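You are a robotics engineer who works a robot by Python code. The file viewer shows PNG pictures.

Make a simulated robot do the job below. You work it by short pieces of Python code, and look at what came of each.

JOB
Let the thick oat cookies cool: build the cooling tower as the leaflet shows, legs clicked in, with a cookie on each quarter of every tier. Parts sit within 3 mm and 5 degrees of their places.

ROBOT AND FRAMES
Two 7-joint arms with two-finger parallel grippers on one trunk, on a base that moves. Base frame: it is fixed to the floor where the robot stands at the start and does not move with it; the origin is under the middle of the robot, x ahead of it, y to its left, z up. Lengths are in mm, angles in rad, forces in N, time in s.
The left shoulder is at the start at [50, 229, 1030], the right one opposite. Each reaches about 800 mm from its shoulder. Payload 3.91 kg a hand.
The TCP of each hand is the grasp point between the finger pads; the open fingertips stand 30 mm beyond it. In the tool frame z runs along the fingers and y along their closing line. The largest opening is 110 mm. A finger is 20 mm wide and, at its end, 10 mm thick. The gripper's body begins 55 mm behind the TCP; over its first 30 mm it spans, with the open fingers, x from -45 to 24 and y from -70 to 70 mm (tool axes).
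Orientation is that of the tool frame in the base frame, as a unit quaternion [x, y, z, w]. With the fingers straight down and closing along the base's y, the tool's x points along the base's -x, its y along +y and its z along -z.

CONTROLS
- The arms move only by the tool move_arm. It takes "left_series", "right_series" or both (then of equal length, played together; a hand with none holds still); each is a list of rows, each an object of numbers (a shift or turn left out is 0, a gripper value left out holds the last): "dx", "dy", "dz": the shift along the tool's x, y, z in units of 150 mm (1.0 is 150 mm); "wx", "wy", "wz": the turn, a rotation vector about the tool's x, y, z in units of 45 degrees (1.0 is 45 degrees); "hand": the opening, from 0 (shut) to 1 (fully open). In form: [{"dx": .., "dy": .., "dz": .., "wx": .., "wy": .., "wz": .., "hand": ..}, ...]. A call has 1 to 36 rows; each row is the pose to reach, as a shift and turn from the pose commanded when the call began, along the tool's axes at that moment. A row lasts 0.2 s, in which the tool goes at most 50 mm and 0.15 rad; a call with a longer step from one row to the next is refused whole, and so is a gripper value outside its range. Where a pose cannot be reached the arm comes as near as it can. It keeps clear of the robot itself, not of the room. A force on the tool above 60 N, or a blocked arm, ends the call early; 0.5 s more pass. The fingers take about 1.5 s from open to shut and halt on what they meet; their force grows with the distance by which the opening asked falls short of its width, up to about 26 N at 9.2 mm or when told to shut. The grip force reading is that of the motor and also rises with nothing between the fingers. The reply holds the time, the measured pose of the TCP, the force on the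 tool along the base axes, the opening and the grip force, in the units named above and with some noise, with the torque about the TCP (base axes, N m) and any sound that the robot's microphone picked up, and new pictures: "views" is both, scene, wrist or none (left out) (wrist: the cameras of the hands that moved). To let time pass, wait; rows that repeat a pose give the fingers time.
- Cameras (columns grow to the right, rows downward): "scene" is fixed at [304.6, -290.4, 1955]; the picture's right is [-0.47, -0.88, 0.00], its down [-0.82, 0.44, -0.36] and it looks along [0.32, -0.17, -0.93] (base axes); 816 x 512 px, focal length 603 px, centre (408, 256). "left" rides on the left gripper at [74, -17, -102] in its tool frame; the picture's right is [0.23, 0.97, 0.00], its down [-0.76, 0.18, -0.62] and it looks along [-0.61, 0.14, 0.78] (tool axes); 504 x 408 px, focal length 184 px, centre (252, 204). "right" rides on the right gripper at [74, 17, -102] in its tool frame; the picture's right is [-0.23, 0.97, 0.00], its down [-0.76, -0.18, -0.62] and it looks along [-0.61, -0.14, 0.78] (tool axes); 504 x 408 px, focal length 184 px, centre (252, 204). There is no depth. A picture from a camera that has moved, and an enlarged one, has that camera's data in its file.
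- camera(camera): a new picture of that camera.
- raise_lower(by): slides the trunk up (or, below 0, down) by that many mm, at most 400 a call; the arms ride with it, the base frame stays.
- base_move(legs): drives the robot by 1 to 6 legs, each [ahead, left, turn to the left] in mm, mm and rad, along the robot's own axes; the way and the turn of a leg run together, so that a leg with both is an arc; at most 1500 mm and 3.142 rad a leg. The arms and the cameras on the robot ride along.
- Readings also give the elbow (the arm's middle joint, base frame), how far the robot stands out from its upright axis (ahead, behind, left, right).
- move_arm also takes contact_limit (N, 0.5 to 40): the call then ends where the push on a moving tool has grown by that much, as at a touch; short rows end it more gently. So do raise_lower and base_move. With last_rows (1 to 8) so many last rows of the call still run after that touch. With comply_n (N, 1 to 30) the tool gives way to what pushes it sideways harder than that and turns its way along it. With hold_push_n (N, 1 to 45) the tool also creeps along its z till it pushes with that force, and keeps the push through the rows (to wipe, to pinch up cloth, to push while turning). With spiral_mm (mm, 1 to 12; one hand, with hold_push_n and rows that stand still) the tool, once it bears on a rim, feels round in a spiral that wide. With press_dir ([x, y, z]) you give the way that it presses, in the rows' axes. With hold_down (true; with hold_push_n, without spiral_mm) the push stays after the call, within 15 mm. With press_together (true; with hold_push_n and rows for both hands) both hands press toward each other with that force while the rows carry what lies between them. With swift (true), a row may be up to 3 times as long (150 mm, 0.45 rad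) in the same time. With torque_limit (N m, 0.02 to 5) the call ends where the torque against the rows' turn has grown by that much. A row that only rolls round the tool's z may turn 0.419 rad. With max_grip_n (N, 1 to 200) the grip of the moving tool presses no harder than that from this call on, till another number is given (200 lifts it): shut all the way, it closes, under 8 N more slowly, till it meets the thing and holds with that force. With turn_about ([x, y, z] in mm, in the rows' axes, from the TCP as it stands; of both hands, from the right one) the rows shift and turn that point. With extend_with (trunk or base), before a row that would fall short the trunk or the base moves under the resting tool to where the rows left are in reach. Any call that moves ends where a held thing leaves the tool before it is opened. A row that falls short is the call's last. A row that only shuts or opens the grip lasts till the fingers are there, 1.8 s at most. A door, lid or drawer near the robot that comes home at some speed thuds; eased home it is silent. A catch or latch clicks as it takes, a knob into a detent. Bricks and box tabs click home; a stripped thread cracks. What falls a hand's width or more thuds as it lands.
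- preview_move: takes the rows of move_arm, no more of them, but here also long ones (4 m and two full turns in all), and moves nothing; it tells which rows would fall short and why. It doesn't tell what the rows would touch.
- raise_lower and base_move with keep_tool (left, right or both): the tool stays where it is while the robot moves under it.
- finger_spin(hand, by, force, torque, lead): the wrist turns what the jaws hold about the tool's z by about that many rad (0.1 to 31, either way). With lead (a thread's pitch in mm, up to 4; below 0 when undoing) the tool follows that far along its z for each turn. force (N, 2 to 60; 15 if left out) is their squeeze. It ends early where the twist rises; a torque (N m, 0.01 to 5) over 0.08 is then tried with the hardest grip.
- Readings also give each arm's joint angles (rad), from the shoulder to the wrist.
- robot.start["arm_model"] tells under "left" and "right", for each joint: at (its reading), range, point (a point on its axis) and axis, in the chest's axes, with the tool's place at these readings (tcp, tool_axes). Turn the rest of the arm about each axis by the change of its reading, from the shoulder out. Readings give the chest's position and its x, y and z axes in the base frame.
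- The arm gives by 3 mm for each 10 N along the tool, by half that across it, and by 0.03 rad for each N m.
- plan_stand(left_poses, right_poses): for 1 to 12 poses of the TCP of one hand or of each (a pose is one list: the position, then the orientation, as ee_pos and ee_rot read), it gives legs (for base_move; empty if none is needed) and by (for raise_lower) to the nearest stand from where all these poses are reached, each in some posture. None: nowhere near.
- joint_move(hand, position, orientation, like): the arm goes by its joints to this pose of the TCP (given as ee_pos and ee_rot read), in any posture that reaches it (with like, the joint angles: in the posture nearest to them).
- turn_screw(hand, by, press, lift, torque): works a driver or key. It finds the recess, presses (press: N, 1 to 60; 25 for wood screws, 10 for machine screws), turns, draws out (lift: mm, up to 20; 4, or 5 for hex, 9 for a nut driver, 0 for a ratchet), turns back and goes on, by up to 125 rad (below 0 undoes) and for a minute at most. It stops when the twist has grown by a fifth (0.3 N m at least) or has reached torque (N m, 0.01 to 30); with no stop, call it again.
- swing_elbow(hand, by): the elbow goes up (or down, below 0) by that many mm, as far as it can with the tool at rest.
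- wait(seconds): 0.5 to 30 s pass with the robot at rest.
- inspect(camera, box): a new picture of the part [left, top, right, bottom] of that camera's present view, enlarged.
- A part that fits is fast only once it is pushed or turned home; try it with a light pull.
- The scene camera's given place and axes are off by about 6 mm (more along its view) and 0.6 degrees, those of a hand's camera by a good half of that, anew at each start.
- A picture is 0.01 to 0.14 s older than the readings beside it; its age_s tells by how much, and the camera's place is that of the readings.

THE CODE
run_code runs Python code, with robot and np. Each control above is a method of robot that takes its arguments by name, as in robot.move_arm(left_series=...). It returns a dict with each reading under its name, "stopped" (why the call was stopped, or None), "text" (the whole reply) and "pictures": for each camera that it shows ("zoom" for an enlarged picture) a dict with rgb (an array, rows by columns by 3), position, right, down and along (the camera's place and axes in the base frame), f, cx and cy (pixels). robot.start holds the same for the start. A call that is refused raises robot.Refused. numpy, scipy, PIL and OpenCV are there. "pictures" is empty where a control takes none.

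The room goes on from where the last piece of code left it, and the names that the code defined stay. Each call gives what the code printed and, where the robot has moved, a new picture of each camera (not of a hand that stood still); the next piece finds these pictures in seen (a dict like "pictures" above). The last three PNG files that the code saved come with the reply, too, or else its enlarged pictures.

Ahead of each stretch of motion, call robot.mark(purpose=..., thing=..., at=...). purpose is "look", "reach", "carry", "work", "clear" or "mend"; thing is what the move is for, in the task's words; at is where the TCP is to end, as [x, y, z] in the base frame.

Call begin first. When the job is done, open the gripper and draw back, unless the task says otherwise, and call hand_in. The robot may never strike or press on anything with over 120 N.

Request:
begin()

```text
The code runs in /workdir/runs/start0.
time: 0.0
left_ee_pos: [412.4, -62.8, 1140.5]
left_ee_rot: [0.001, 1.0, 0.0, 0.0]
left_wrist_force: [0.1, 0.2, -0.5]
left_wrist_torque: [0.01, 0.01, 0.01]
left_width: 109.9
left_gripper_force: 0.0
left_joint angles: [2.122, -0.075, -1.318, 1.012, -1.175, 2.011, -1.892]
left_elbow: [310.4, 187.9, 1195.1]
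right_ee_pos: [316.3, -361.5, 1158.5]
right_ee_rot: [0.0, 1.0, 0.0, -0.001]
right_wrist_force: [0.1, 0.0, -0.1]
right_wrist_torque: [0.01, -0.02, 0.03]
right_width: 109.9
right_gripper_force: 0.2
right_joint angles: [-0.04, 2.176, 0.654, 1.686, -0.831, 1.983, -2.642]
right_elbow: [71.5, -478.1, 1216.3]
trunk travel left (down, up): [-250.0, 253.0]
robot x, y, heading: [1.9, 1.1, -0.003]
stands out: [457.0, 295.0, 295.0, 549.0]
chest position: [0.4, 0.1, 1030.7]
chest axes: [[1.0, 0.0, 0.0], [0.0, 1.0, 0.0], [0.0, 0.0, 1.0]]
at 0 s; pictures: scene, right, left
```

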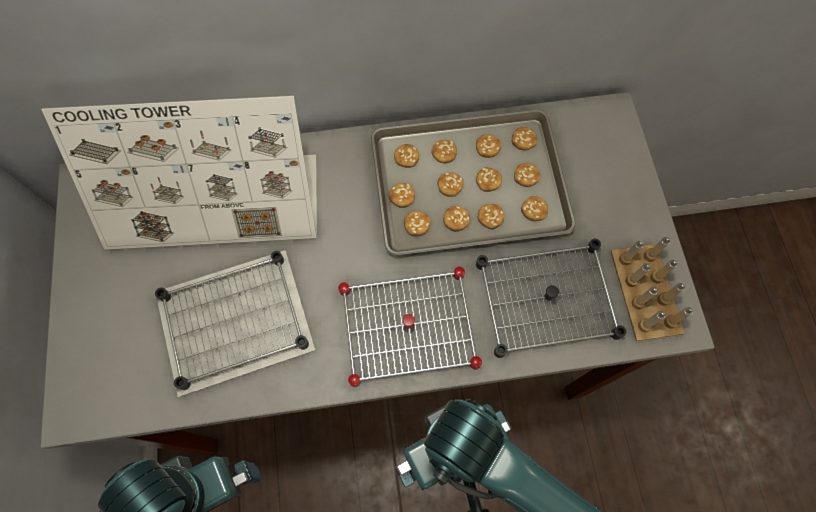

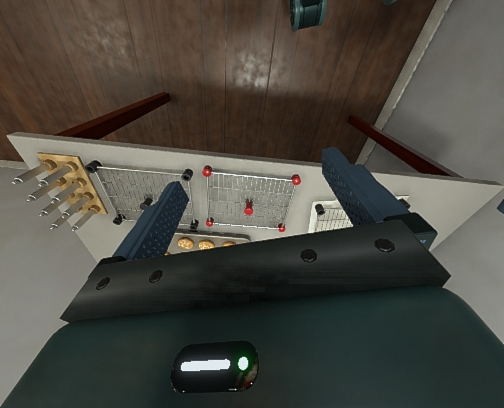

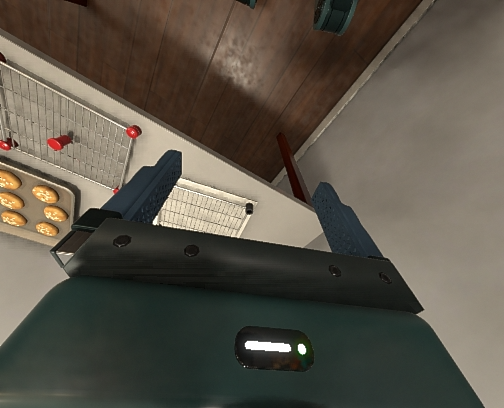

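```python
from PIL import Image
import os
def save(p, name, s=1):
    im=Image.fromarray(np.asarray(p['rgb']).astype(np.uint8))
    if s!=1: im=im.resize((int(im.width*s),int(im.height*s)),Image.LANCZOS)
    im.save(name)
print(robot.start.keys())
for k,v in robot.start.items():
    if k not in('pictures','text'): print(k,v)
for k,v in robot.start['pictures'].items():
    print(k,{a:b for a,b in v.items() if a!='rgb'})
r=robot.inspect(camera='scene',box=[40,90,180,180]); print(r['text']); print({a:b for a,b in r['pictures']['zoom'].items() if a!='rgb'}, r['pictures']['zoom']['rgb'].shape)
r=robot.inspect(camera='scene',box=[170,90,310,180])
r=robot.inspect(camera='scene',box=[70,160,210,255])
```

```text
dict_keys(['stopped', 'text', 'time', 'left_ee_pos', 'left_ee_rot', 'left_wrist_force', 'left_wrist_torque', 'left_width', 'left_gripper_force', 'left_joint angles', 'left_elbow', 'right_ee_pos', 'right_ee_rot', 'right_wrist_force', 'right_wrist_torque', 'right_width', 'right_gripper_force', 'right_joint angles', 'right_elbow', 'trunk travel left (down, up)', 'robot x, y, heading', 'stands out', 'chest position', 'chest axes', 'pictures', 'arm_model'])
stopped None
time 0.0
left_ee_pos [412.4, -62.8, 1140.5]
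left_ee_rot [0.001, 1.0, 0.0, 0.0]
left_wrist_force [0.1, 0.2, -0.5]
left_wrist_torque [0.01, 0.01, 0.01]
left_width 109.9
left_gripper_force 0.0
left_joint angles [2.122, -0.075, -1.318, 1.012, -1.175, 2.011, -1.892]
left_elbow [310.4, 187.9, 1195.1]
right_ee_pos [316.3, -361.5, 1158.5]
right_ee_rot [0.0, 1.0, 0.0, -0.001]
right_wrist_force [0.1, 0.0, -0.1]
right_wrist_torque [0.01, -0.02, 0.03]
right_width 109.9
right_gripper_force 0.2
right_joint angles [-0.04, 2.176, 0.654, 1.686, -0.831, 1.983, -2.642]
right_elbow [71.5, -478.1, 1216.3]
trunk travel left (down, up) [-250.0, 253.0]
robot x, y, heading [1.9, 1.1, -0.003]
stands out [457.0, 295.0, 295.0, 549.0]
chest position [0.4, 0.1, 1030.7]
chest axes [[1.0, 0.0, 0.0], [0.0, 1.0, 0.0], [0.0, 0.0, 1.0]]
arm_model {'left': {'at': [2.12145, -0.07487, -1.31737, 1.01299, -1.17408, 2.00992, -1.89229], 'range': [[-1.15192, 2.96706], [-0.40143, 2.56563], [-2.56563, 2.56563], [0.03491, 2.51327], [-2.86234, 2.86234], [-2.00713, 2.00713], [-3.00197, 3.00197]], 'point': [[50.0, 164.6, 0.0], [50.0, 229.0, 0.0], [129.0, 222.0, 48.5], [309.6, 186.5, 165.3], [353.5, 113.0, 213.1], [411.9, -62.1, 299.9], [411.9, -62.1, 244.9]], 'axis': [[0.0, -1.0, 0.0], [-0.5232, 0.0, 0.8522], [-0.8498, 0.0748, -0.5218], [0.4906, -0.25, -0.8348], [-0.2862, 0.8586, -0.4253], [0.9487, 0.3162, 0.0], [0.0, 0.0002, 1.0]], 'slides': [False, False, False, False, False, False, False], 'tcp': [411.9, -62.2, 109.9], 'tool_axes': [[-1.0, -0.0002, 0.0], [-0.0002, 1.0, -0.0002], [0.0, -0.0002, -1.0]]}, 'right': {'at': [-0.03944, 2.17677, 0.65363, 1.68616, -0.83043, 1.98322, -2.6426], 'range': [[-1.15192, 2.96706], [-0.40143, 2.56563], [-2.56563, 2.56563], [0.03491, 2.51327], [-2.86234, 2.86234], [-2.00713, 2.00713], [-3.00197, 3.00197]], 'point': [[50.0, -164.6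, 0.0], [50.0, -229.0, 0.0], [52.1, -305.4, 52.9], [73.2, -476.9, 185.8], [152.8, -450.3, 236.5], [317.0, -360.8, 318.1], [317.0, -360.9, 263.1]], 'axis': [[0.0, -1.0, 0.0], [-0.9992, 0.0, 0.0394], [0.0224, -0.8219, 0.5692], [-0.5819, 0.4522, 0.6759], [0.8049, 0.4387, 0.3996], [-0.4781, 0.8783, -0.0012], [-0.0006, -0.0017, -1.0]], 'slides': [False, False, False, False, False, False, False], 'tcp': [316.9, -361.1, 128.1], 'tool_axes': [[-1.0, 0.0005, 0.0006], [0.0005, 1.0, -0.0017], [-0.0006, -0.0017, -1.0]]}}
scene {'position': array([ 304.6, -290.4, 1955. ]), 'right': array([-0.4685, -0.8834,  0.    ]), 'down': array([-0.8232,  0.4366, -0.3631]), 'along': array([ 0.3208, -0.1701, -0.9318]), 'f': 602.8, 'cx': 408.0, 'cy': 256.0, 'age_s': 0.126}
right {'position': array([ 243.2, -343.3, 1260.9]), 'right': array([ 2.272e-01,  9.738e-01, -5.000e-04]), 'down': array([ 0.7615, -0.1773,  0.6234]), 'along': array([ 0.607 , -0.142 , -0.7819]), 'f': 184.1, 'cx': 252.0, 'cy': 204.0, 'age_s': 0.127}
left {'position': array([ 336.3,  -80.3, 1241.3]), 'right': array([-0.2263,  0.9741, -0.0024]), 'down': array([0.7618, 0.1785, 0.6228]), 'along': array([ 0.6071,  0.1391, -0.7824]), 'f': 184.1, 'cx': 252.0, 'cy': 204.0, 'age_s': 0.105}
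5.69 times; it has an f, cx and cy of its own
{'position': array([ 304.6, -290.4, 1955. ]), 'right': array([-0.4685, -0.8834,  0.    ]), 'down': array([-0.8232,  0.4366, -0.3631]), 'along': array([ 0.3208, -0.1701, -0.9318]), 'f': 3429.2, 'cx': 2103.3, 'cy': 944.4, 'age_s': 0.126} (512, 816, 3)
at 0 s; pictures: 002_zoom.png, 003_zoom.png, 004_zoom.png
```

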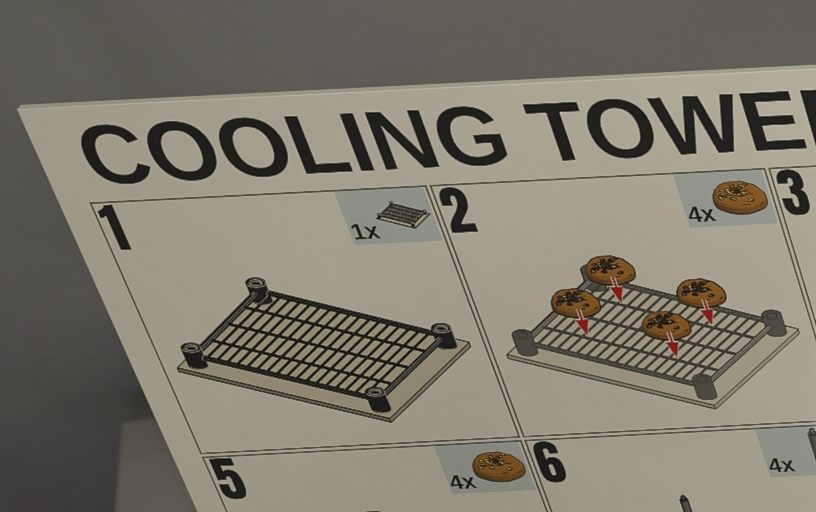

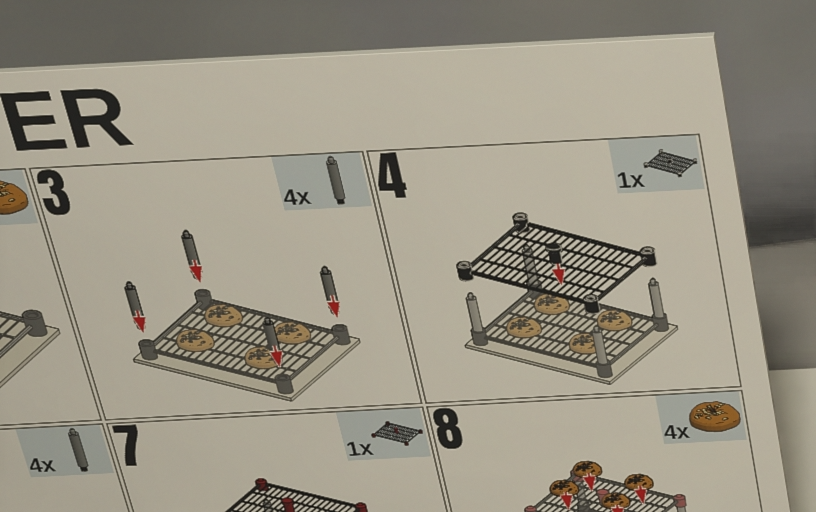

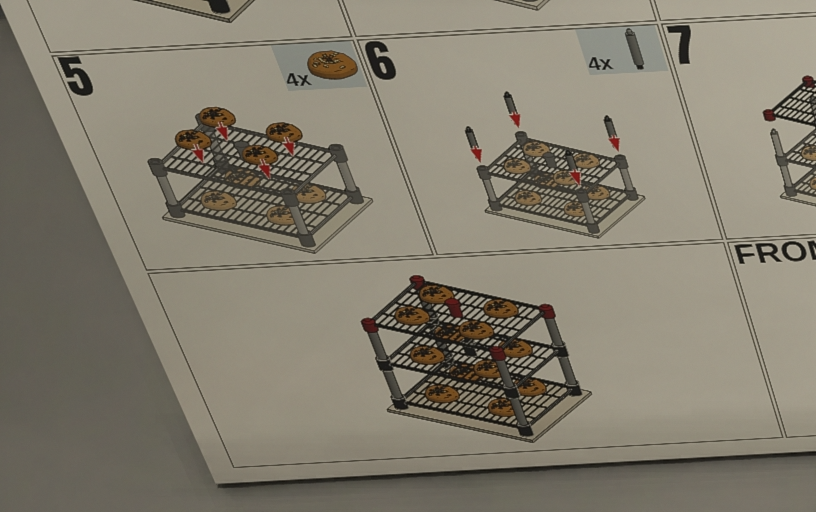

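```python
Z={}
def zoom(name,box,cam='scene'):
    r=robot.inspect(camera=cam,box=box); Z[name]=r['pictures']['zoom']; return Z[name]
zoom('l4',[180,155,320,245])
zoom('above',[215,200,300,245])
zoom('legs',[595,230,715,345])
```

```text
at 0 s; pictures: 005_zoom.png, 006_zoom.png, 007_zoom.png
```

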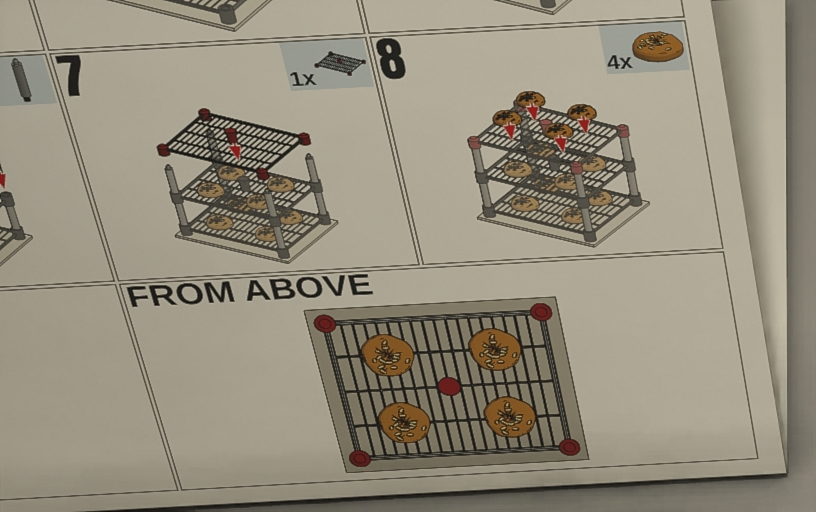

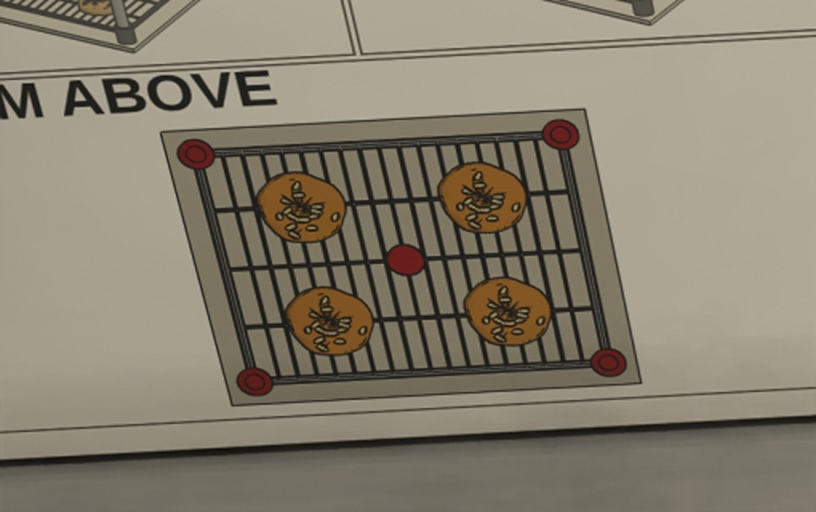

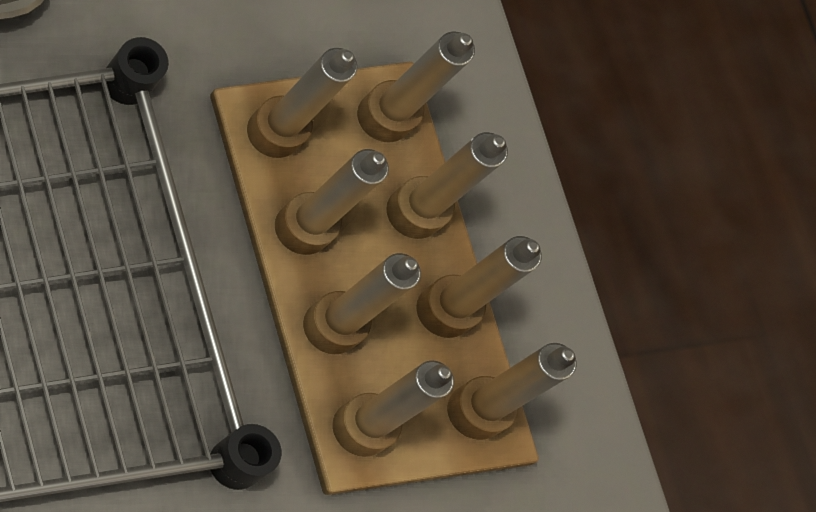

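```python
zoom('base',[135,240,335,400])
zoom('red',[320,255,500,395])
zoom('black',[465,230,645,365])
```

```text
at 0 s; pictures: 008_zoom.png, 009_zoom.png, 010_zoom.png
```

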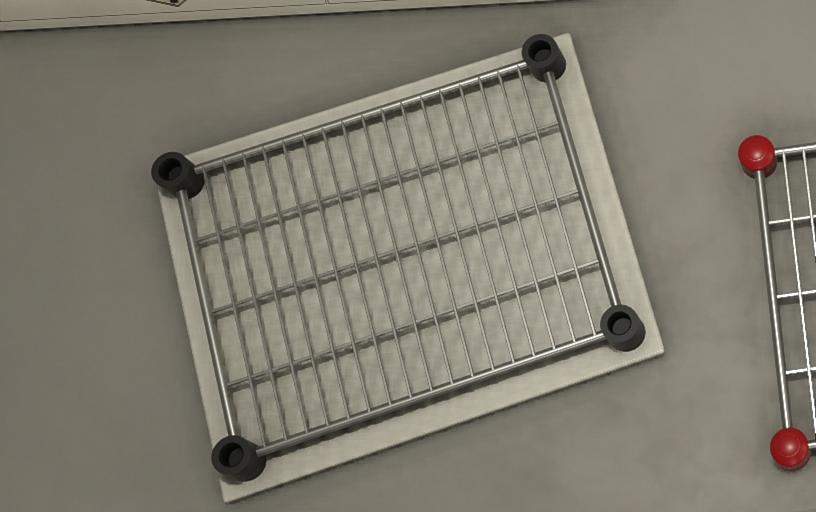

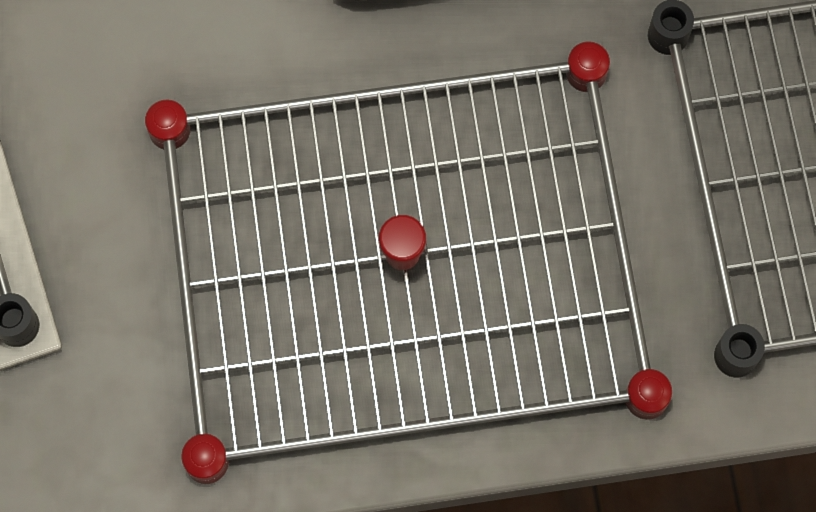

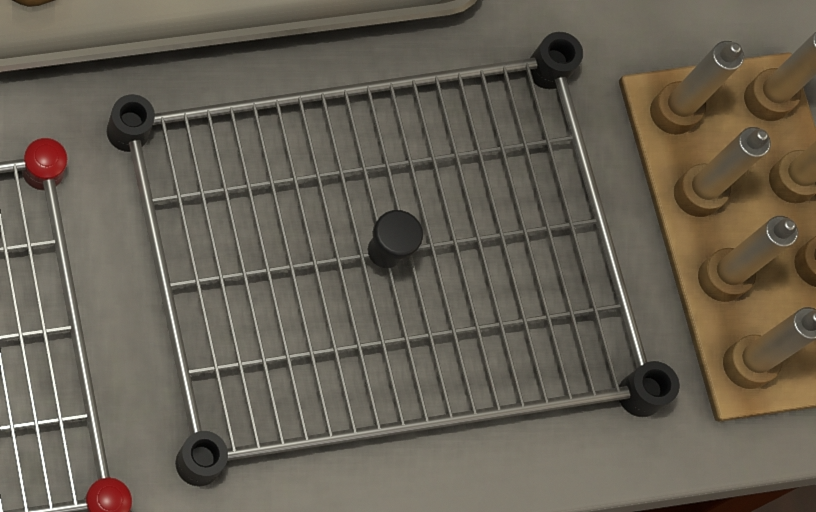

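```python
zoom('tray',[360,105,590,260])
zoom('rz1',[0,130,200,260],'right')
zoom('rz2',[180,140,380,270],'right')
```

```text
at 0 s; pictures: 011_zoom.png, 012_zoom.png, 013_zoom.png
```

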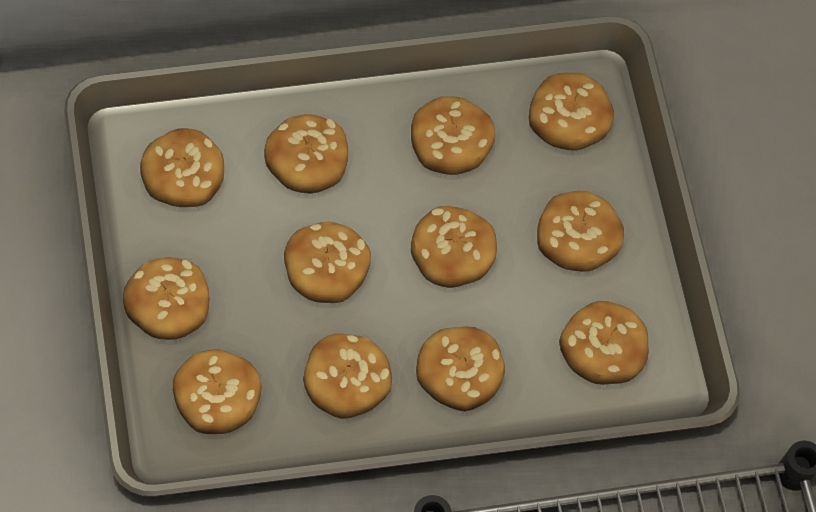

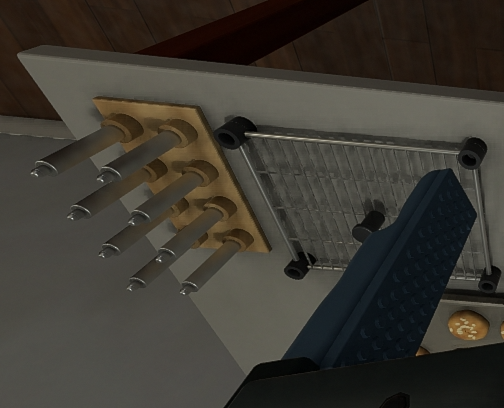

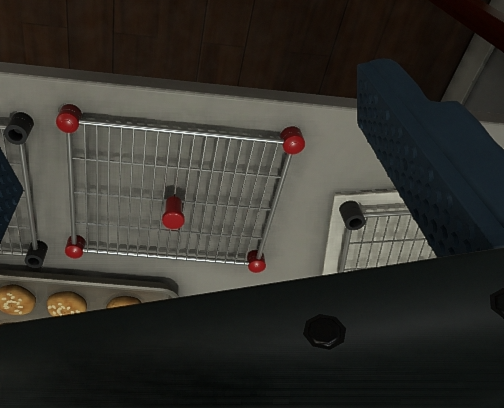

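```python
zoom('lz1',[0,40,160,250],'left')
zoom('lz2',[130,160,290,260],'left')
zoom('legpic',[195,105,265,165])
```

```text
at 0 s; pictures: 014_zoom.png, 015_zoom.png, 016_zoom.png
```

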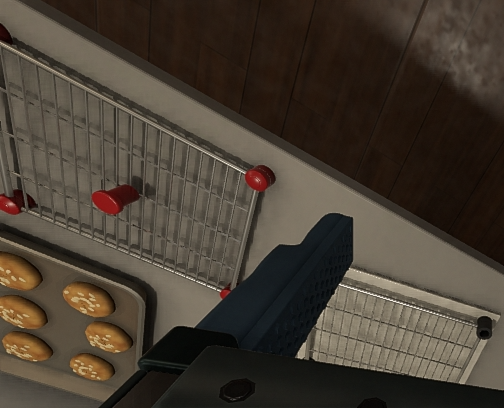

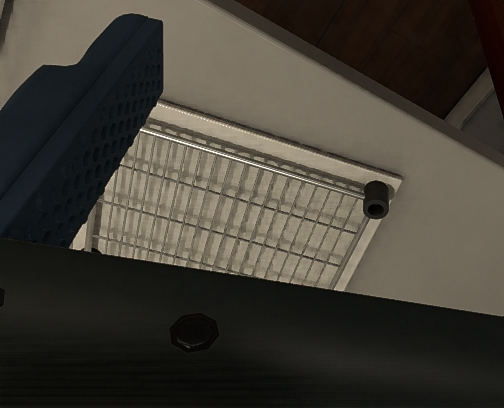

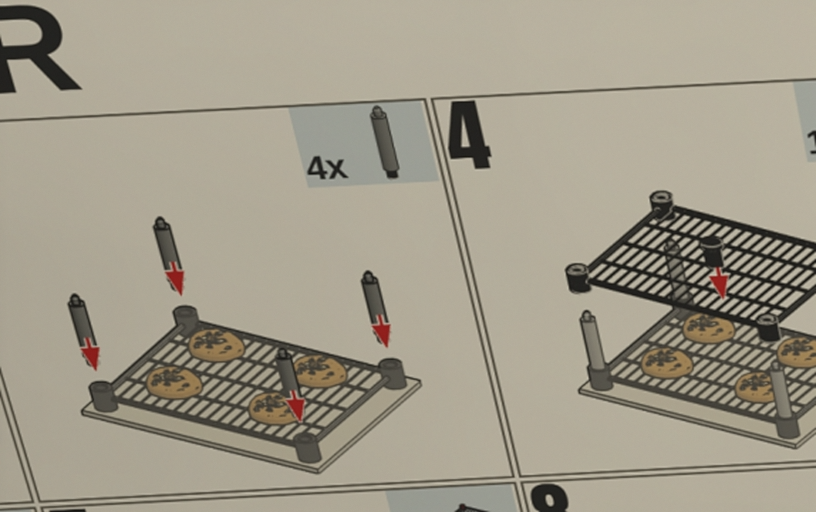

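```python
def ray(p,u,v):
    d=np.array(p['along'])+np.array(p['right'])*(u-p['cx'])/p['f']+np.array(p['down'])*(v-p['cy'])/p['f']
    return np.array(p['position'],float), d/np.linalg.norm(d)
def atz(p,u,v,z):
    o,d=ray(p,u,v); return o+d*(z-o[2])/d[2]
def tri(*obs):
    A=np.zeros((3,3));b=np.zeros(3);R=[]
    for p,u,v in obs:
        o,d=ray(p,u,v);M=np.eye(3)-np.outer(d,d);A+=M;b+=M@o;R.append((o,M))
    x=np.linalg.solve(A,b)
    return x,[round(float(np.linalg.norm(M@(x-o))),1) for o,M in R]
def proj(p,X):
    d=np.array(X,float)-p['position']; z=d@p['along']
    return np.array([p['cx']+p['f']*(d@p['right'])/z, p['cy']+p['f']*(d@p['down'])/z])
np.set_printoptions(precision=1,suppress=True)
T={
'redFR':[(Z['red'],650,391),(Z['rz2'],67,121)],
'redFL':[(Z['red'],203,456),(Z['rz2'],293,144),(Z['lz1'],258,180)],
'redBR':[(Z['red'],589,61),(Z['rz2'],74,251)],
'redBL':[(Z['red'],166,120),(Z['rz2'],257,266)],
'redknob':[(Z['red'],402,237),(Z['rz2'],173,219),(Z['lz1'],106,202)],
'blkFL':[(Z['black'],203,452),(Z['rz2'],16,134)],
'blkBL':[(Z['black'],131,114),(Z['rz2'],34,260)],
'blkFR':[(Z['black'],655,382),(Z['rz1'],228,138)],
'blkBR':[(Z['black'],560,50),(Z['rz1'],294,272)],
'blkknob':[(Z['black'],398,232),(Z['rz1'],362,233)],
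'baseFR':[(Z['base'],620,323),(Z['rz2'],354,221)],
'baseFL':[(Z['base'],232,455),(Z['lz2'],376,209)],
'legFR':[(Z['legs'],568,355),(Z['rz1'],33,174)],
'legFL':[(Z['legs'],444,373),(Z['rz1'],100,180)],
'legBL':[(Z['legs'],347,56),(Z['rz1'],182,293)],
'legBR':[(Z['legs'],467,42),(Z['rz1'],129,290)],
'holderFR':[(Z['legs'],538,461),(Z['rz1'],94,98)],
'holderFL':[(Z['legs'],328,491),(Z['rz1'],198,108)],
'tableFR':[(robot.start['pictures']['scene'],714,348),(Z['rz1'],18,54)],
'plateFL':[(Z['base'],226,500),(Z['lz2'],402,177)],
'cookFL':[(Z['tray'],217,390),(Z['lz1'],89,299)],
}
for k,v in T.items(): print(k,*tri(*v))
```

```text
redFR [ 441.9 -508.1  840.2] [1.4, 1.4]
redFL [ 512.9 -291.3  854.2] [3.8, 2.3, 3.2]
redBR [ 609.4 -565.7  848.9] [0.1, 0.1]
redBL [ 683.8 -349.9  852.6] [1.9, 1.9]
redknob [ 557.9 -427.8  884.8] [4.1, 2.1, 4.0]
blkFL [ 438.7 -558.5  852.5] [2.0, 2.0]
blkBL [ 607.5 -615.6  855.3] [1.0, 1.0]
blkFR [ 362.3 -769.8  860.5] [2.9, 2.9]
blkBR [ 531.6 -829.7  859. ] [2.2, 2.2]
blkknob [ 483.4 -694.1  880.4] [3.1, 3.1]
baseFR [ 622.5 -234.7  865.7] [2.8, 2.8]
baseFL [657.6 -13.8 862.6] [0.2, 0.2]
legFR [ 331.1 -866.6  938.4] [2.6, 2.6]
legFL [ 348.2 -819.6  937.8] [2.4, 2.4]
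legBL [ 477.  -867.2  935.6] [2.1, 2.1]
legBR [ 459.3 -913.   937.5] [1.2, 1.2]
holderFR [ 302.7 -880.3  843.2] [2.2, 2.2]
holderFL [ 333.9 -795.7  840.2] [2.2, 2.2]
tableFR [ 254.2 -915.2  837.9] [2.1, 2.1]
plateFL [647.1   7.8 824.4] [0.4, 0.4]
cookFL [ 736.4 -544.2  847.7] [4.0, 4.0]
at 0 s; pictures: none, as the robot has not moved
```

```python
S0=robot.start['pictures']['scene']
tc=[atz(S0,*p,830) for p in [(714,348),(41,446),(629,93),(60,165)]]
print(tc)
eu=(tc[1]-tc[0]);eu/=np.linalg.norm(eu); ev=np.array([eu[1],-eu[0],0]); print(eu*1000,ev*1000,np.arctan2(ev[1],ev[0]))
def uv(X): return np.array([X@eu,X@ev])
print('table',[uv(c) for c in tc])
cook_px=[(182,167),(306,153),(452,135),(571,110),(166,297),(327,261),(454,246),(580,230),(217,390),(347,375),(461,367),(604,342)]
cook=[atz(Z['tray'],*p,845) for p in cook_px]
for c in cook: print('cookie',c,uv(c))
bs=[atz(Z['base'],*p,860) for p in [(171,170),(540,51),(620,323),(232,455)]]
for c in bs: print('base',c,uv(c))
print([np.linalg.norm(bs[i]-bs[(i+1)%4]) for i in range(4)])
bk=[atz(Z['black'],*p,856) for p in [(131,114),(560,50),(655,382),(203,452)]]
for c in bk: print('black',c,uv(c))
print([np.linalg.norm(bk[i]-bk[(i+1)%4]) for i in range(4)])
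rd=[atz(Z['red'],*p,852) for p in [(166,120),(589,61),(650,391),(203,456)]]
for c in rd: print('red',c,uv(c))
print([np.linalg.norm(rd[i]-rd[(i+1)%4]) for i in range(4)])
leg_px=[(347,56),(467,42),(378,159),(500,144),(411,266),(533,247),(444,373),(568,355)]
legs=[atz(Z['legs'],*p,937) for p in leg_px]
for c in legs: print('leg',c,uv(c))
for p in [(42,108),(295,97),(105,248),(316,237)]: print('leaflet',atz(S0,*p,830),uv(atz(S0,*p,830)))
R0=robot.start['pictures']['right'];L0=robot.start['pictures']['left']
print('wheel',atz(R0,309,28,60),atz(L0,335,33,60),atz(L0,245,5,60),atz(R0,390,4,60))
print('table legs',uv(atz(R0,168,98,0)),uv(atz(R0,352,120,0)),uv(atz(S0,570,396,0)),uv(atz(S0,215,447,0)))
down=[0,1,0,0]
for name,P in [('tower+far cookie',[list(bs[0][:2])+[900]+down,list(cook[3][:2])+[865]+down]),('far cookie',[list(cook[3][:2])+[865]+down]),('tower+legs',[list(bs[0][:2])+[930]+down,list(legs[1][:2])+[920]+down]),('tower',[list(bs[0][:2])+[930]+down])]:
    P=[[float(a) for a in p] for p in P]
    try:
        r=robot.plan_stand(right_poses=P); print(name,r['text'])
    except Exception as e: print(name,e)
```

```text
[array([ 256. , -919.3,  830. ]), array([677.3, 253. , 830. ]), array([  806.1, -1116.4,   830. ]), array([1222.5,   61.1,  830. ])]
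[338.2 941.1   0. ] [ 941.1 -338.2    0. ] -0.3449758327913135
table [array([-778.6,  551.8]), array([467.1, 551.8]), array([-778. , 1136.2]), array([ 470.9, 1129.8])]
cookie [ 889.4 -597.1  845. ] [-261.2 1039. ]
cookie [ 861.3 -672.2  845. ] [-341.4 1037.9]
cookie [ 828.9 -761.8  845. ] [-436.6 1037.7]
cookie [ 808.9 -839.5  845. ] [-516.5 1045.1]
cookie [ 812.  -544.8  845. ] [-238.2  948.4]
cookie [ 787.  -645.8  845. ] [-341.6  959. ]
cookie [ 758.8 -721.7  845. ] [-422.5  958.1]
cookie [ 731.3 -797.8  845. ] [-503.5  958. ]
cookie [ 741.1 -542.8  845. ] [-260.2  881. ]
cookie [ 712.7 -618.   845. ] [-340.6  879.7]
cookie [ 684.6 -682.5  845. ] [-410.8  875.1]
cookie [ 657.8 -769.2  845. ] [-501.4  879.2]
base [834.9 -39.2 860. ] [245.4 799. ]
base [ 802.  -263.4  860. ] [ 23.3 843.9]
base [ 625.2 -237.1  860. ] [-11.7 668.5]
base [658.5 -12.9 860. ] [210.6 624. ]
[np.float64(226.61708214101165), np.float64(178.82363953777025), np.float64(226.67395177141594), np.float64(178.43997457956553)]
black [ 607.8 -614.5  856. ] [-372.8  779.8]
black [ 534.  -829.8  856. ] [-600.3  783.2]
black [ 365.2 -770.6  856. ] [-601.7  604.3]
black [ 439.5 -556.1  856. ] [-374.7  601.7]
[np.float64(227.56120827440662), np.float64(178.857381847573), np.float64(227.0827533069927), np.float64(178.1542503148226)]
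red [ 684.2 -351.9  852. ] [-99.8 762.9]
red [ 608.6 -564.9  852. ] [-325.8  763.7]
red [ 441.1 -504.5  852. ] [-325.7  585.7]
red [ 517.2 -291.8  852. ] [-99.7 585.4]
[np.float64(225.98994116876327), np.float64(178.00727472325082), np.float64(225.9180144593563), np.float64(177.49313277258577)]
leg [ 478.5 -865.4  937. ] [-652.6  743. ]
leg [ 460.5 -912.7  937. ] [-703.2  742. ]
leg [ 435.8 -849.7  937. ] [-652.3  697.4]
leg [ 417.9 -897.3  937. ] [-703.1  696.7]
leg [ 392.5 -834.2  937. ] [-652.3  651.5]
leg [ 376.2 -882.1  937. ] [-702.9  652.3]
leg [ 350.6 -819.2  937. ] [-652.4  606.9]
leg [ 333.7 -866.7  937. ] [-702.8  607.1]
leaflet [1382.5   55.5  830. ] [ 519.7 1282.3]
leaflet [1146.7 -451.4  830. ] [ -37.1 1231.8]
leaflet [993.  35. 830.] [368.8 922.6]
leaflet [ 815.8 -350.3  830. ] [-53.8 886.3]
wheel [199.1 -56.6  60. ] [160.6 277.5  60. ] [ 167.7 -154.1   60. ] [202.1 299.   60. ]
table legs [-720.3  593.5] [432.8 584. ] [-722.1  590.7] [403.6 595.3]
tower+far cookie legs: [[225.0, -375.0, 0.0], [0.0, 0.0, 1.047]]
by: 0.0
far cookie legs: [[225.0, -450.0, 0.0], [0.0, 0.0, 1.047]]
by: -100.0
tower+legs legs: [[300.0, -150.0, 0.0], [0.0, 0.0, 0.262]]
by: 100.0
tower legs: [[300.0, 150.0, 0.0]]
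by: 100.0
at 0 s; pictures: scene
```

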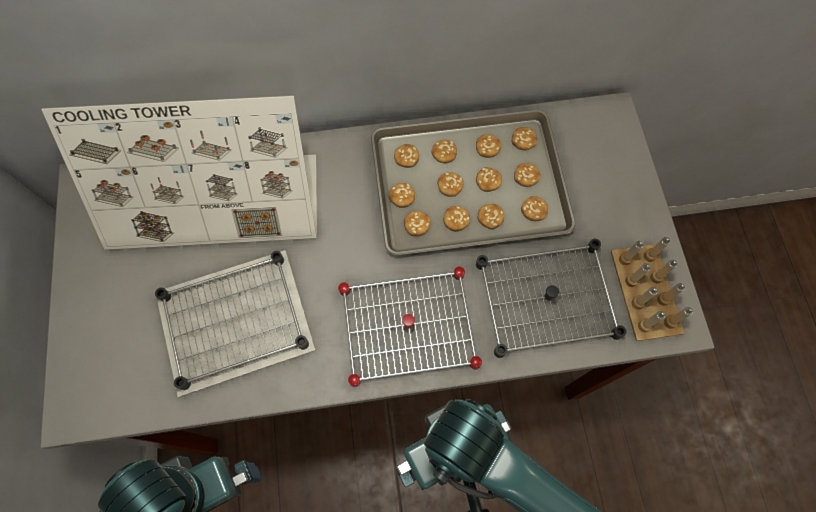

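```python
from scipy.spatial.transform import Rotation as Rot
from scipy.optimize import least_squares
AM=robot.start['arm_model']
def fk(q,side='right',full=False):
    m=AM[side]; R=np.eye(3); t=np.zeros(3); pts=[]
    for i in range(7):
        a=np.array(m['axis'][i]);a/=np.linalg.norm(a);p=np.array(m['point'][i])
        pts.append(R@p+t)
        Ri=Rot.from_rotvec(a*(q[i]-m['at'][i])).as_matrix()
        t=R@(p-Ri@p)+t; R=R@Ri
    P=R@np.array(m['tcp'])+t; A=R@np.array(m['tool_axes']).T
    return (P,A,pts) if full else (P,A)
def Rz(a): return Rot.from_rotvec([0,0,a]).as_matrix()
RD=np.diag([-1.,1,-1])
def Rtool(yaw,pitch=0):
    # yaw: direction in which the camera looks (tool -x); pitch>0: fingers lean outward along that direction
    return Rz(yaw)@Rot.from_rotvec([0,-pitch,0]).as_matrix()@RD
def ik(P,R,q0,side='right',w=0.5):
    rg=np.array(AM[side]['range'])
    def f(q):
        p,A=fk(q,side); return np.r_[p-P,200*Rot.from_matrix(A@R.T).as_rotvec(),w*(q-q0)]
    s=least_squares(f,np.clip(q0,rg[:,0]+.06,rg[:,1]-.06),bounds=(rg[:,0]+.05,rg[:,1]-.05),max_nfev=60)
    return s.x,np.linalg.norm(s.fun[:6])
TH=np.arctan2(ev[1],ev[0])
def W(u,v,z): return eu*u+ev*v+np.array([0,0,z])
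def test(ru,rv,th,zc,pts):
    c=W(ru,rv,zc);Rb=Rz(TH+th); sh=c+Rb@np.array([50,-229,0])
    print('stand',c,round(TH+th,3),'shoulder',uv(sh))
    for n,P,yaw,pit in pts:
        q0=np.array([0.5,1.6,0.6,1.4,-0.8,1.6,-2.0])
        Pl=Rb.T@(P-c);Rl=Rb.T@Rtool(TH+np.radians(yaw),np.radians(pit))
        q,e=ik(Pl,Rl,q0)
        el=c+Rb@fk(q,full=True)[2][3]
        print('%-8s d=%4.0f err=%5.1f'%(n,np.linalg.norm((P-sh)[:2]),e),np.array2string(q,precision=2),'elbow',uv(el),round(el[2]))
pts=[('BL',W(245,799,915),50,0),('BR',W(23,844,915),40,0),('FR',W(-12,668,915),50,0),('FL',W(210,624,915),60,0),('BL2',W(245,799,1050),50,0),
('ck3',W(-516,1045,865),-30,0),('ck0',W(-261,1039,865),0,0),('ck8',W(-260,881,865),0,0),('leg1',W(-703,742,915),-60,0),('leg7',W(-703,607,915),-60,0),
('blk',W(-487,692,880),-10,0),('red',W(-213,675,880),0,0),('top',W(117,734,1100),11,0)]
test(-80,330,np.radians(35),1030,pts)
test(-110,330,np.radians(45),1030,pts)
```

```text
stand [ 283.5 -186.9 1030. ] 0.266 shoulder [-238.9  502.3]
BL       d= 568 err=138.1 [-1.1   2.52  1.18  1.74 -1.25  0.98 -2.38] elbow [-239.4  792.2] 1142
BR       d= 431 err=  0.0 [-0.88  2.52  0.84  1.68 -1.04  1.27 -2.46] elbow [-257.7  771.2] 1185
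FR       d= 281 err=  0.0 [-0.68  2.52  0.91  2.28 -1.03  1.13 -2.11] elbow [-277.9  741. ] 1225
FL       d= 465 err=134.4 [-1.1   2.52  1.31  2.08 -1.26  0.99 -2.19] elbow [-239.2  791.3] 1144
BL2      d= 568 err=140.4 [-1.1   2.52  1.47  1.62 -1.21  1.25 -2.4 ] elbow [-239.4  790.1] 1147
ck3      d= 609 err=  2.4 [-1.1   1.96  0.36  0.38 -0.79  1.47 -2.95] elbow [-402.4  763.4] 1070
ck0      d= 537 err=  0.0 [ 1.03  1.05 -0.54  1.12 -2.07  1.92 -2.69] elbow [-370.1  775.2] 960
ck8      d= 379 err=  0.0 [ 0.18  1.79 -0.26  1.93 -1.4   1.43 -2.23] elbow [-483.1  683.2] 1094
leg1     d= 522 err=  0.0 [ 1.09  2.34 -1.45  1.19 -1.18  1.48 -2.63] elbow [-534.8  493.5] 1124
leg7     d= 476 err= 27.2 [ 1.66  2.52 -1.26  1.29 -1.74  1.96 -2.75] elbow [-537.8  419. ] 1014
blk      d= 312 err=  9.0 [ 1.85  2.52 -1.45  2.17 -1.6   1.96 -2.72] elbow [-533.4  426.3] 967
red      d= 175 err= 45.6 [ 0.73  1.71 -0.58  2.46 -1.24  1.63 -1.72] elbow [-497.2  671.1] 1066
top      d= 425 err= 62.2 [-0.97  2.52  1.57  1.68 -1.05  1.64 -1.59] elbow [-249.8  775.1] 1178
stand [ 273.4 -215.1 1030. ] 0.44 shoulder [-236.6  527.3]
BL       d= 553 err= 98.0 [-1.1   2.52  1.14  1.62 -1.22  1.11 -2.34] elbow [-186.7  813.2] 1141
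BR       d= 409 err=  0.0 [-0.72  2.41  0.63  1.77 -1.01  1.22 -2.41] elbow [-257.2  787.5] 1198
FR       d= 265 err=  0.0 [-0.53  2.47  0.73  2.34 -0.99  1.07 -2.05] elbow [-266.5  754.2] 1240
FL       d= 457 err=103.6 [-1.1   2.52  1.28  2.   -1.25  1.08 -2.1 ] elbow [-186.6  812.1] 1144
BL2      d= 553 err=102.8 [-1.1   2.52  1.46  1.49 -1.23  1.41 -2.35] elbow [-187.1  810.9] 1147
ck3      d= 588 err=  0.0 [ 0.18  1.72 -0.48  0.68 -1.24  1.5  -2.79] elbow [-446.6  752.8] 1070
ck0      d= 512 err=  0.0 [ 0.65  1.31 -0.28  1.28 -1.89  1.87 -2.57] elbow [-400.4  785.2] 974
ck8      d= 354 err=  0.0 [ 0.43  2.09 -0.72  2.03 -1.23  1.17 -2.26] elbow [-463.6  689.7] 1166
leg1     d= 513 err=  0.0 [ 1.59  2.52 -1.3   1.25 -1.68  1.83 -2.6 ] elbow [-545.8  497. ] 1030
leg7     d= 473 err= 77.4 [ 1.49  2.52 -1.36  0.85 -1.61  1.96 -2.95] elbow [-544.9  498.2] 1054
blk      d= 300 err= 68.1 [ 1.65  2.52 -1.44  2.09 -1.52  1.96 -2.6 ] elbow [-545.4  497.9] 1014
red      d= 150 err= 64.0 [ 2.25  1.83 -1.96  2.46 -1.25  1.91 -1.6 ] elbow [-482.3  712.1] 985
top      d= 410 err= 30.6 [-0.98  2.52  1.57  1.59 -1.07  1.79 -1.5 ] elbow [-199.2  798.6] 1177
at 0 s; pictures: none, as the robot has not moved
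```

```python
def ik_all(Pl,Rl,side='right',n=14):
    rng=np.random.default_rng(0); rg=np.array(AM[side]['range']); out=[]
    for k in range(n):
        q0=rng.uniform(rg[:,0],rg[:,1])
        q,e=ik(Pl,Rl,q0,side,w=0.01)
        if e<1: out.append(q)
    return out
# analytic scan over swivel
def scan(Pl,Rl,side='right'):
    sh=np.array([50,-229 if side=='right' else 229,0.]); w=Pl-Rl[:,2]*190
    d=w-sh;D=np.linalg.norm(d);a,b=311.,301.
    if D>a+b-2 or D<190: return D,[]
    n=d/D;x=(a*a-b*b+D*D)/(2*D);r=np.sqrt(a*a-x*x)
    up=np.array([0,0,1.])-n*n[2];up/=np.linalg.norm(up);o=np.cross(n,up)*(1 if side=='right' else -1)
    res=[]
    for s in range(0,181,10):
        e=n*x+r*(np.cos(np.radians(s))*up+np.sin(np.radians(s))*o); ud=e/a
        q2=np.arcsin(-ud[1]*(1 if side=='right' else -1)); q1=np.arctan2(ud[0],-ud[2])
        f=(d-e)/b; q6=np.arccos(f@Rl[:,2])
        if q2>-0.38 and -1.1<q1<2.93 and q6<1.97: res.append((s,round(e[2]),round(q1,2),round(q2,2)))
    return D,res
def test2(ru,rv,th,zc,pts):
    c=W(ru,rv,zc);Rb=Rz(TH+th); sh=c+Rb@np.array([50,-229,0])
    print('stand',c,round(TH+th,3),'shoulder',uv(sh))
    for n,P,yaw,pit in pts:
        D,res=scan(Rb.T@(P-c),Rb.T@Rtool(TH+np.radians(yaw),np.radians(pit)))
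        print('%-6s D=%4.0f'%(n,D),(res[0],res[-1]) if res else None)
test2(-80,330,np.radians(35),1030,pts)
test2(-80,330,np.radians(35),1130,pts)
test2(-50,330,np.radians(20),1080,pts)
for name,P in [('all',[p[1] for p in pts if p[0] not in('FR',)]),('nofar',[p[1] for p in pts if p[0] not in('FR','ck3')]),('nored',[p[1] for p in pts if p[0] not in('red',)])]:
    P=[[float(a) for a in p]+[0,1,0,0] for p in P]
    r=robot.plan_stand(right_poses=P); print(name,r['text'])
```

```text
stand [ 283.5 -186.9 1030. ] 0.266 shoulder [-238.9  502.3]
BL     D= 573 ((0, 145, np.float64(2.09), np.float64(-0.36)), (130, -31, np.float64(1.47), np.float64(-0.14)))
BR     D= 437 ((0, 250, np.float64(2.5), np.float64(-0.03)), (110, -33, np.float64(1.43), np.float64(0.66)))
FR     D= 291 ((0, 300, np.float64(2.89), np.float64(-0.08)), (100, -5, np.float64(1.55), np.float64(0.69)))
FL     D= 471 ((10, 228, np.float64(2.47), np.float64(-0.35)), (110, -27, np.float64(1.48), np.float64(-0.06)))
BL2    D= 605 ((0, 149, np.float64(2.11), np.float64(-0.36)), (100, 99, np.float64(1.91), np.float64(-0.24)))
ck3    D= 610 ((0, 38, np.float64(1.83), np.float64(1.07)), (180, -13, np.float64(1.48), np.float64(1.08)))
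ck0    D= 538 ((0, 159, np.float64(2.21), np.float64(0.55)), (130, -81, np.float64(1.09), np.float64(0.98)))
ck8    D= 380 ((0, 252, np.float64(2.63), np.float64(0.37)), (110, -69, np.float64(0.29), np.float64(1.34)))
leg1   D= 528 None
leg7   D= 482 None
blk    D= 315 None
red    D= 179 None
top    D= 498 ((0, 285, np.float64(2.76), np.float64(-0.15)), (80, 160, np.float64(2.13), np.float64(0.28)))
stand [ 283.5 -186.9 1130. ] 0.266 shoulder [-238.9  502.3]
BL     D= 568 ((10, 99, np.float64(1.91), np.float64(-0.32)), (180, -126, np.float64(1.12), np.float64(-0.37)))
BR     D= 431 ((0, 204, np.float64(2.29), np.float64(-0.03)), (120, -121, np.float64(1.07), np.float64(0.61)))
FR     D= 282 ((0, 257, np.float64(2.57), np.float64(-0.18)), (110, -106, np.float64(1.12), np.float64(0.68)))
FL     D= 466 ((20, 173, np.float64(2.21), np.float64(-0.35)), (130, -140, np.float64(1.1), np.float64(-0.1)))
BL2    D= 578 ((0, 154, np.float64(2.13), np.float64(-0.35)), (120, 7, np.float64(1.59), np.float64(-0.13)))
ck3    D= 614 None
ck0    D= 542 ((0, 102, np.float64(1.98), np.float64(0.61)), (180, -179, np.float64(0.85), np.float64(0.52)))
ck8    D= 387 ((0, 194, np.float64(2.36), np.float64(0.51)), (130, -189, np.float64(0.1), np.float64(0.92)))
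leg1   D= 523 ((120, -92, np.float64(-1.08), np.float64(0.89)), (140, -134, np.float64(-0.79), np.float64(0.91)))
leg7   D= 476 ((130, -136, np.float64(-1.03), np.float64(0.56)), (130, -136, np.float64(-1.03), np.float64(0.56)))
blk    D= 318 ((120, -160, np.float64(-0.94), np.float64(0.5)), (120, -160, np.float64(-0.94), np.float64(0.5)))
red    D= 185 None
top    D= 454 ((0, 274, np.float64(2.68), np.float64(-0.18)), (100, 49, np.float64(1.74), np.float64(0.33)))
stand [ 293.6 -158.7 1080. ] 0.004 shoulder [-248.1  455.3]
BL     D= 602 None
BR     D= 475 ((0, 206, np.float64(2.31), np.float64(-0.19)), (120, -84, np.float64(1.28), np.float64(0.32)))
FR     D= 319 ((0, 274, np.float64(2.7), np.float64(-0.23)), (110, -76, np.float64(1.3), np.float64(0.45)))
FL     D= 489 ((40, 154, np.float64(2.13), np.float64(-0.36)), (120, -79, np.float64(1.3), np.float64(-0.3)))
BL2    D= 622 None
ck3    D= 648 None
ck0    D= 584 ((0, 78, np.float64(1.84), np.float64(0.36)), (180, -104, np.float64(1.21), np.float64(0.35)))
ck8    D= 427 ((0, 206, np.float64(2.33), np.float64(0.28)), (120, -122, np.float64(0.81), np.float64(0.96)))
leg1   D= 538 ((0, 158, np.float64(2.8), np.float64(1.0)), (130, -81, np.float64(-0.55), np.float64(1.26)))
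leg7   D= 480 None
blk    D= 336 ((0, 250, np.float64(2.84), np.float64(0.57)), (110, -93, np.float64(-1.0), np.float64(0.98)))
red    D= 223 ((0, 279, np.float64(2.69), np.float64(0.08)), (110, -103, np.float64(0.58), np.float64(1.16)))
top    D= 505 ((0, 265, np.float64(2.66), np.float64(-0.29)), (90, 108, np.float64(1.92), np.float64(0.06)))
all legs: None
by: None
nofar legs: None
by: None
nored legs: [[225.0, -375.0, 0.0], [0.0, 0.0, 1.047]]
by: 100.0
at 0 s; pictures: scene
```

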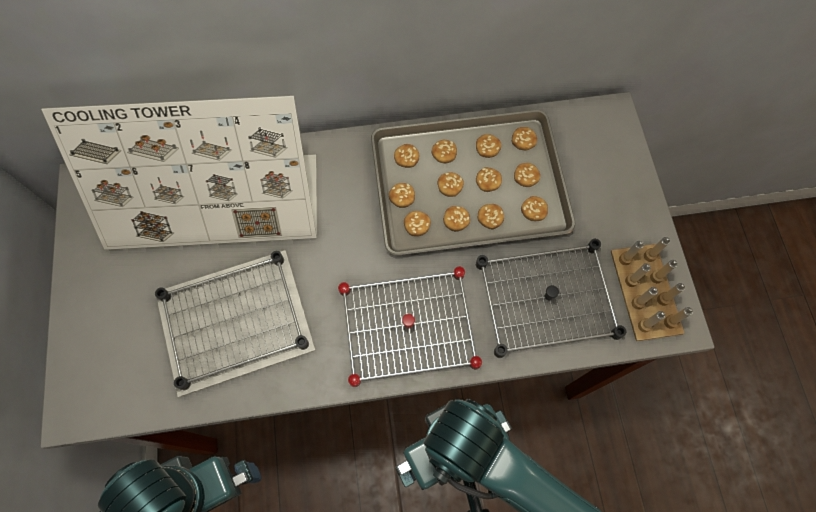

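```python
print('wall',uv(atz(L0,300,152,0)),uv(atz(L0,425,5,0)),uv(atz(S0,170,455,0)))
def Rq(q): return Rot.from_quat(q).as_matrix()
def rows_from(P0,R0_,poses):
    rows=[]
    for P,R,h in poses:
        d=R0_.T@(np.array(P)-P0)/150; w=Rot.from_matrix(R0_.T@R).as_rotvec()/(np.pi/4)
        r=dict(dx=float(d[0]),dy=float(d[1]),dz=float(d[2]),wx=float(w[0]),wy=float(w[1]),wz=float(w[2]))
        if h is not None: r['hand']=float(np.clip(h,0,1))
        rows.append(r)
    return rows
def prev_at(ru,rv,th,zc,wps):
    c=W(ru,rv,zc);Rb=Rz(TH+np.radians(th))
    P0=np.array(robot.start['right_ee_pos']);R_=Rq(robot.start['right_ee_rot'])
    poses=[(Rb.T@(W(u,v,z)-c)+[0,0,1030.7],Rb.T@Rtool(TH+np.radians(y),np.radians(p)),None) for u,v,z,y,p in wps]
    r=robot.preview_move(right_series=rows_from(P0,R_,poses)); print(r['text'])
prev_at(-10,330,20,1030,[(-260,880,950,0,0),(-260,880,865,0,0),(-260,880,950,0,0),(-50,800,950,20,0),(185,765,880,30,0),(245,799,915,30,0),(210,624,915,30,0)])
prev_at(-10,330,20,1030,[(-450,850,1000,-30,0),(-703,742,915,-50,0),(-703,607,915,-50,0),(-487,692,880,-10,0),(-213,675,880,0,0)])
prev_at(-10,330,20,1030,[(-400,900,950,-20,20),(-517,1045,865,-30,30)])
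```

```text
wall [601.3 599.2] [ 605.  -248.2] [541.6 591.3]
right hand would fall short: row 5, 6, 7 (row 5: the arm would meet the other arm; short by 218.0 mm and 0.157 rad; another posture of the arm reaches the last pose; with extend_with the robot looks for a place from which the rows are in reach)
every row is in reach
every row is in reach
at 0 s; pictures: scene
```

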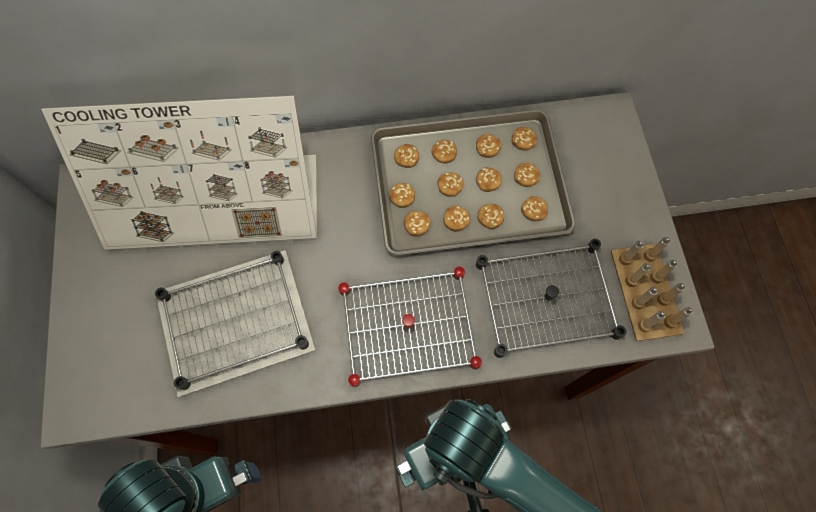

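```python
import pickle
SZ={}
def zat(name,X,cam='scene',store=None,pic=None,k=6.0):
    p=pic if pic is not None else (S0 if cam=='scene' else robot.camera(camera=cam)['pictures'][cam])
    H,Wd=p['rgb'].shape[:2]; c=proj(p,X); w,h=Wd/k/2,H/k/2
    cx=float(np.clip(c[0],w,Wd-w));cy=float(np.clip(c[1],h,H-h))
    z=robot.inspect(camera=cam,box=[round(cx-w),round(cy-h),round(cx+w),round(cy+h)])['pictures']['zoom']
    if store is not None: store[name]=z
    return z
for i in range(4):
    zat('bs%d'%i,bs[i],store=SZ); zat('bk%d'%i,bk[i],store=SZ); zat('rd%d'%i,rd[i],store=SZ)
zat('bkk',np.array([483,-694,885.]),store=SZ);zat('rdk',np.array([560,-428,885.]),store=SZ)
zat('lgA',(legs[0]+legs[3])/2-[0,0,30],store=SZ);zat('lgB',(legs[4]+legs[7])/2-[0,0,30],store=SZ)
for i in (0,2,8,10): zat('ck%d'%i,(cook[i]+cook[i+1]+cook[4+i%4]+cook[5+i%4])/4,store=SZ)
def crop(p,X,r=50,s=3):
    c=proj(p,X); x0,y0=int(c[0])-r,int(c[1])-r
    im=Image.fromarray(np.asarray(p['rgb']).astype(np.uint8)).crop((x0,y0,x0+2*r,y0+2*r)).resize((2*r*s,2*r*s),Image.BICUBIC)
    return im,x0,y0
def sheet(ims,name,cols=4,gamma=1.0):
    w,h=ims[0].size; n=len(ims); out=Image.new('RGB',(w*min(cols,n),h*((n+cols-1)//cols)))
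    for i,im in enumerate(ims): out.paste(im,(w*(i%cols),h*(i//cols)))
    if gamma!=1: out=Image.fromarray((255*(np.asarray(out)/255.)**gamma).astype(np.uint8))
    out.save(name)
sheet([crop(SZ['%s%d'%(n,i)],P[i])[0] for n,P in (('bs',bs),('bk',bk),('rd',rd)) for i in range(4)],'socks.png',gamma=0.6)
save(SZ['lgA'],'lgA.png',1.5)
r=robot.camera(camera='right'); print(r.keys(), r['text'])
```

```text
dict_keys(['stopped', 'text', 'taken', 'pictures']) taken
at 0 s; pictures: socks.png, lgA.png
```

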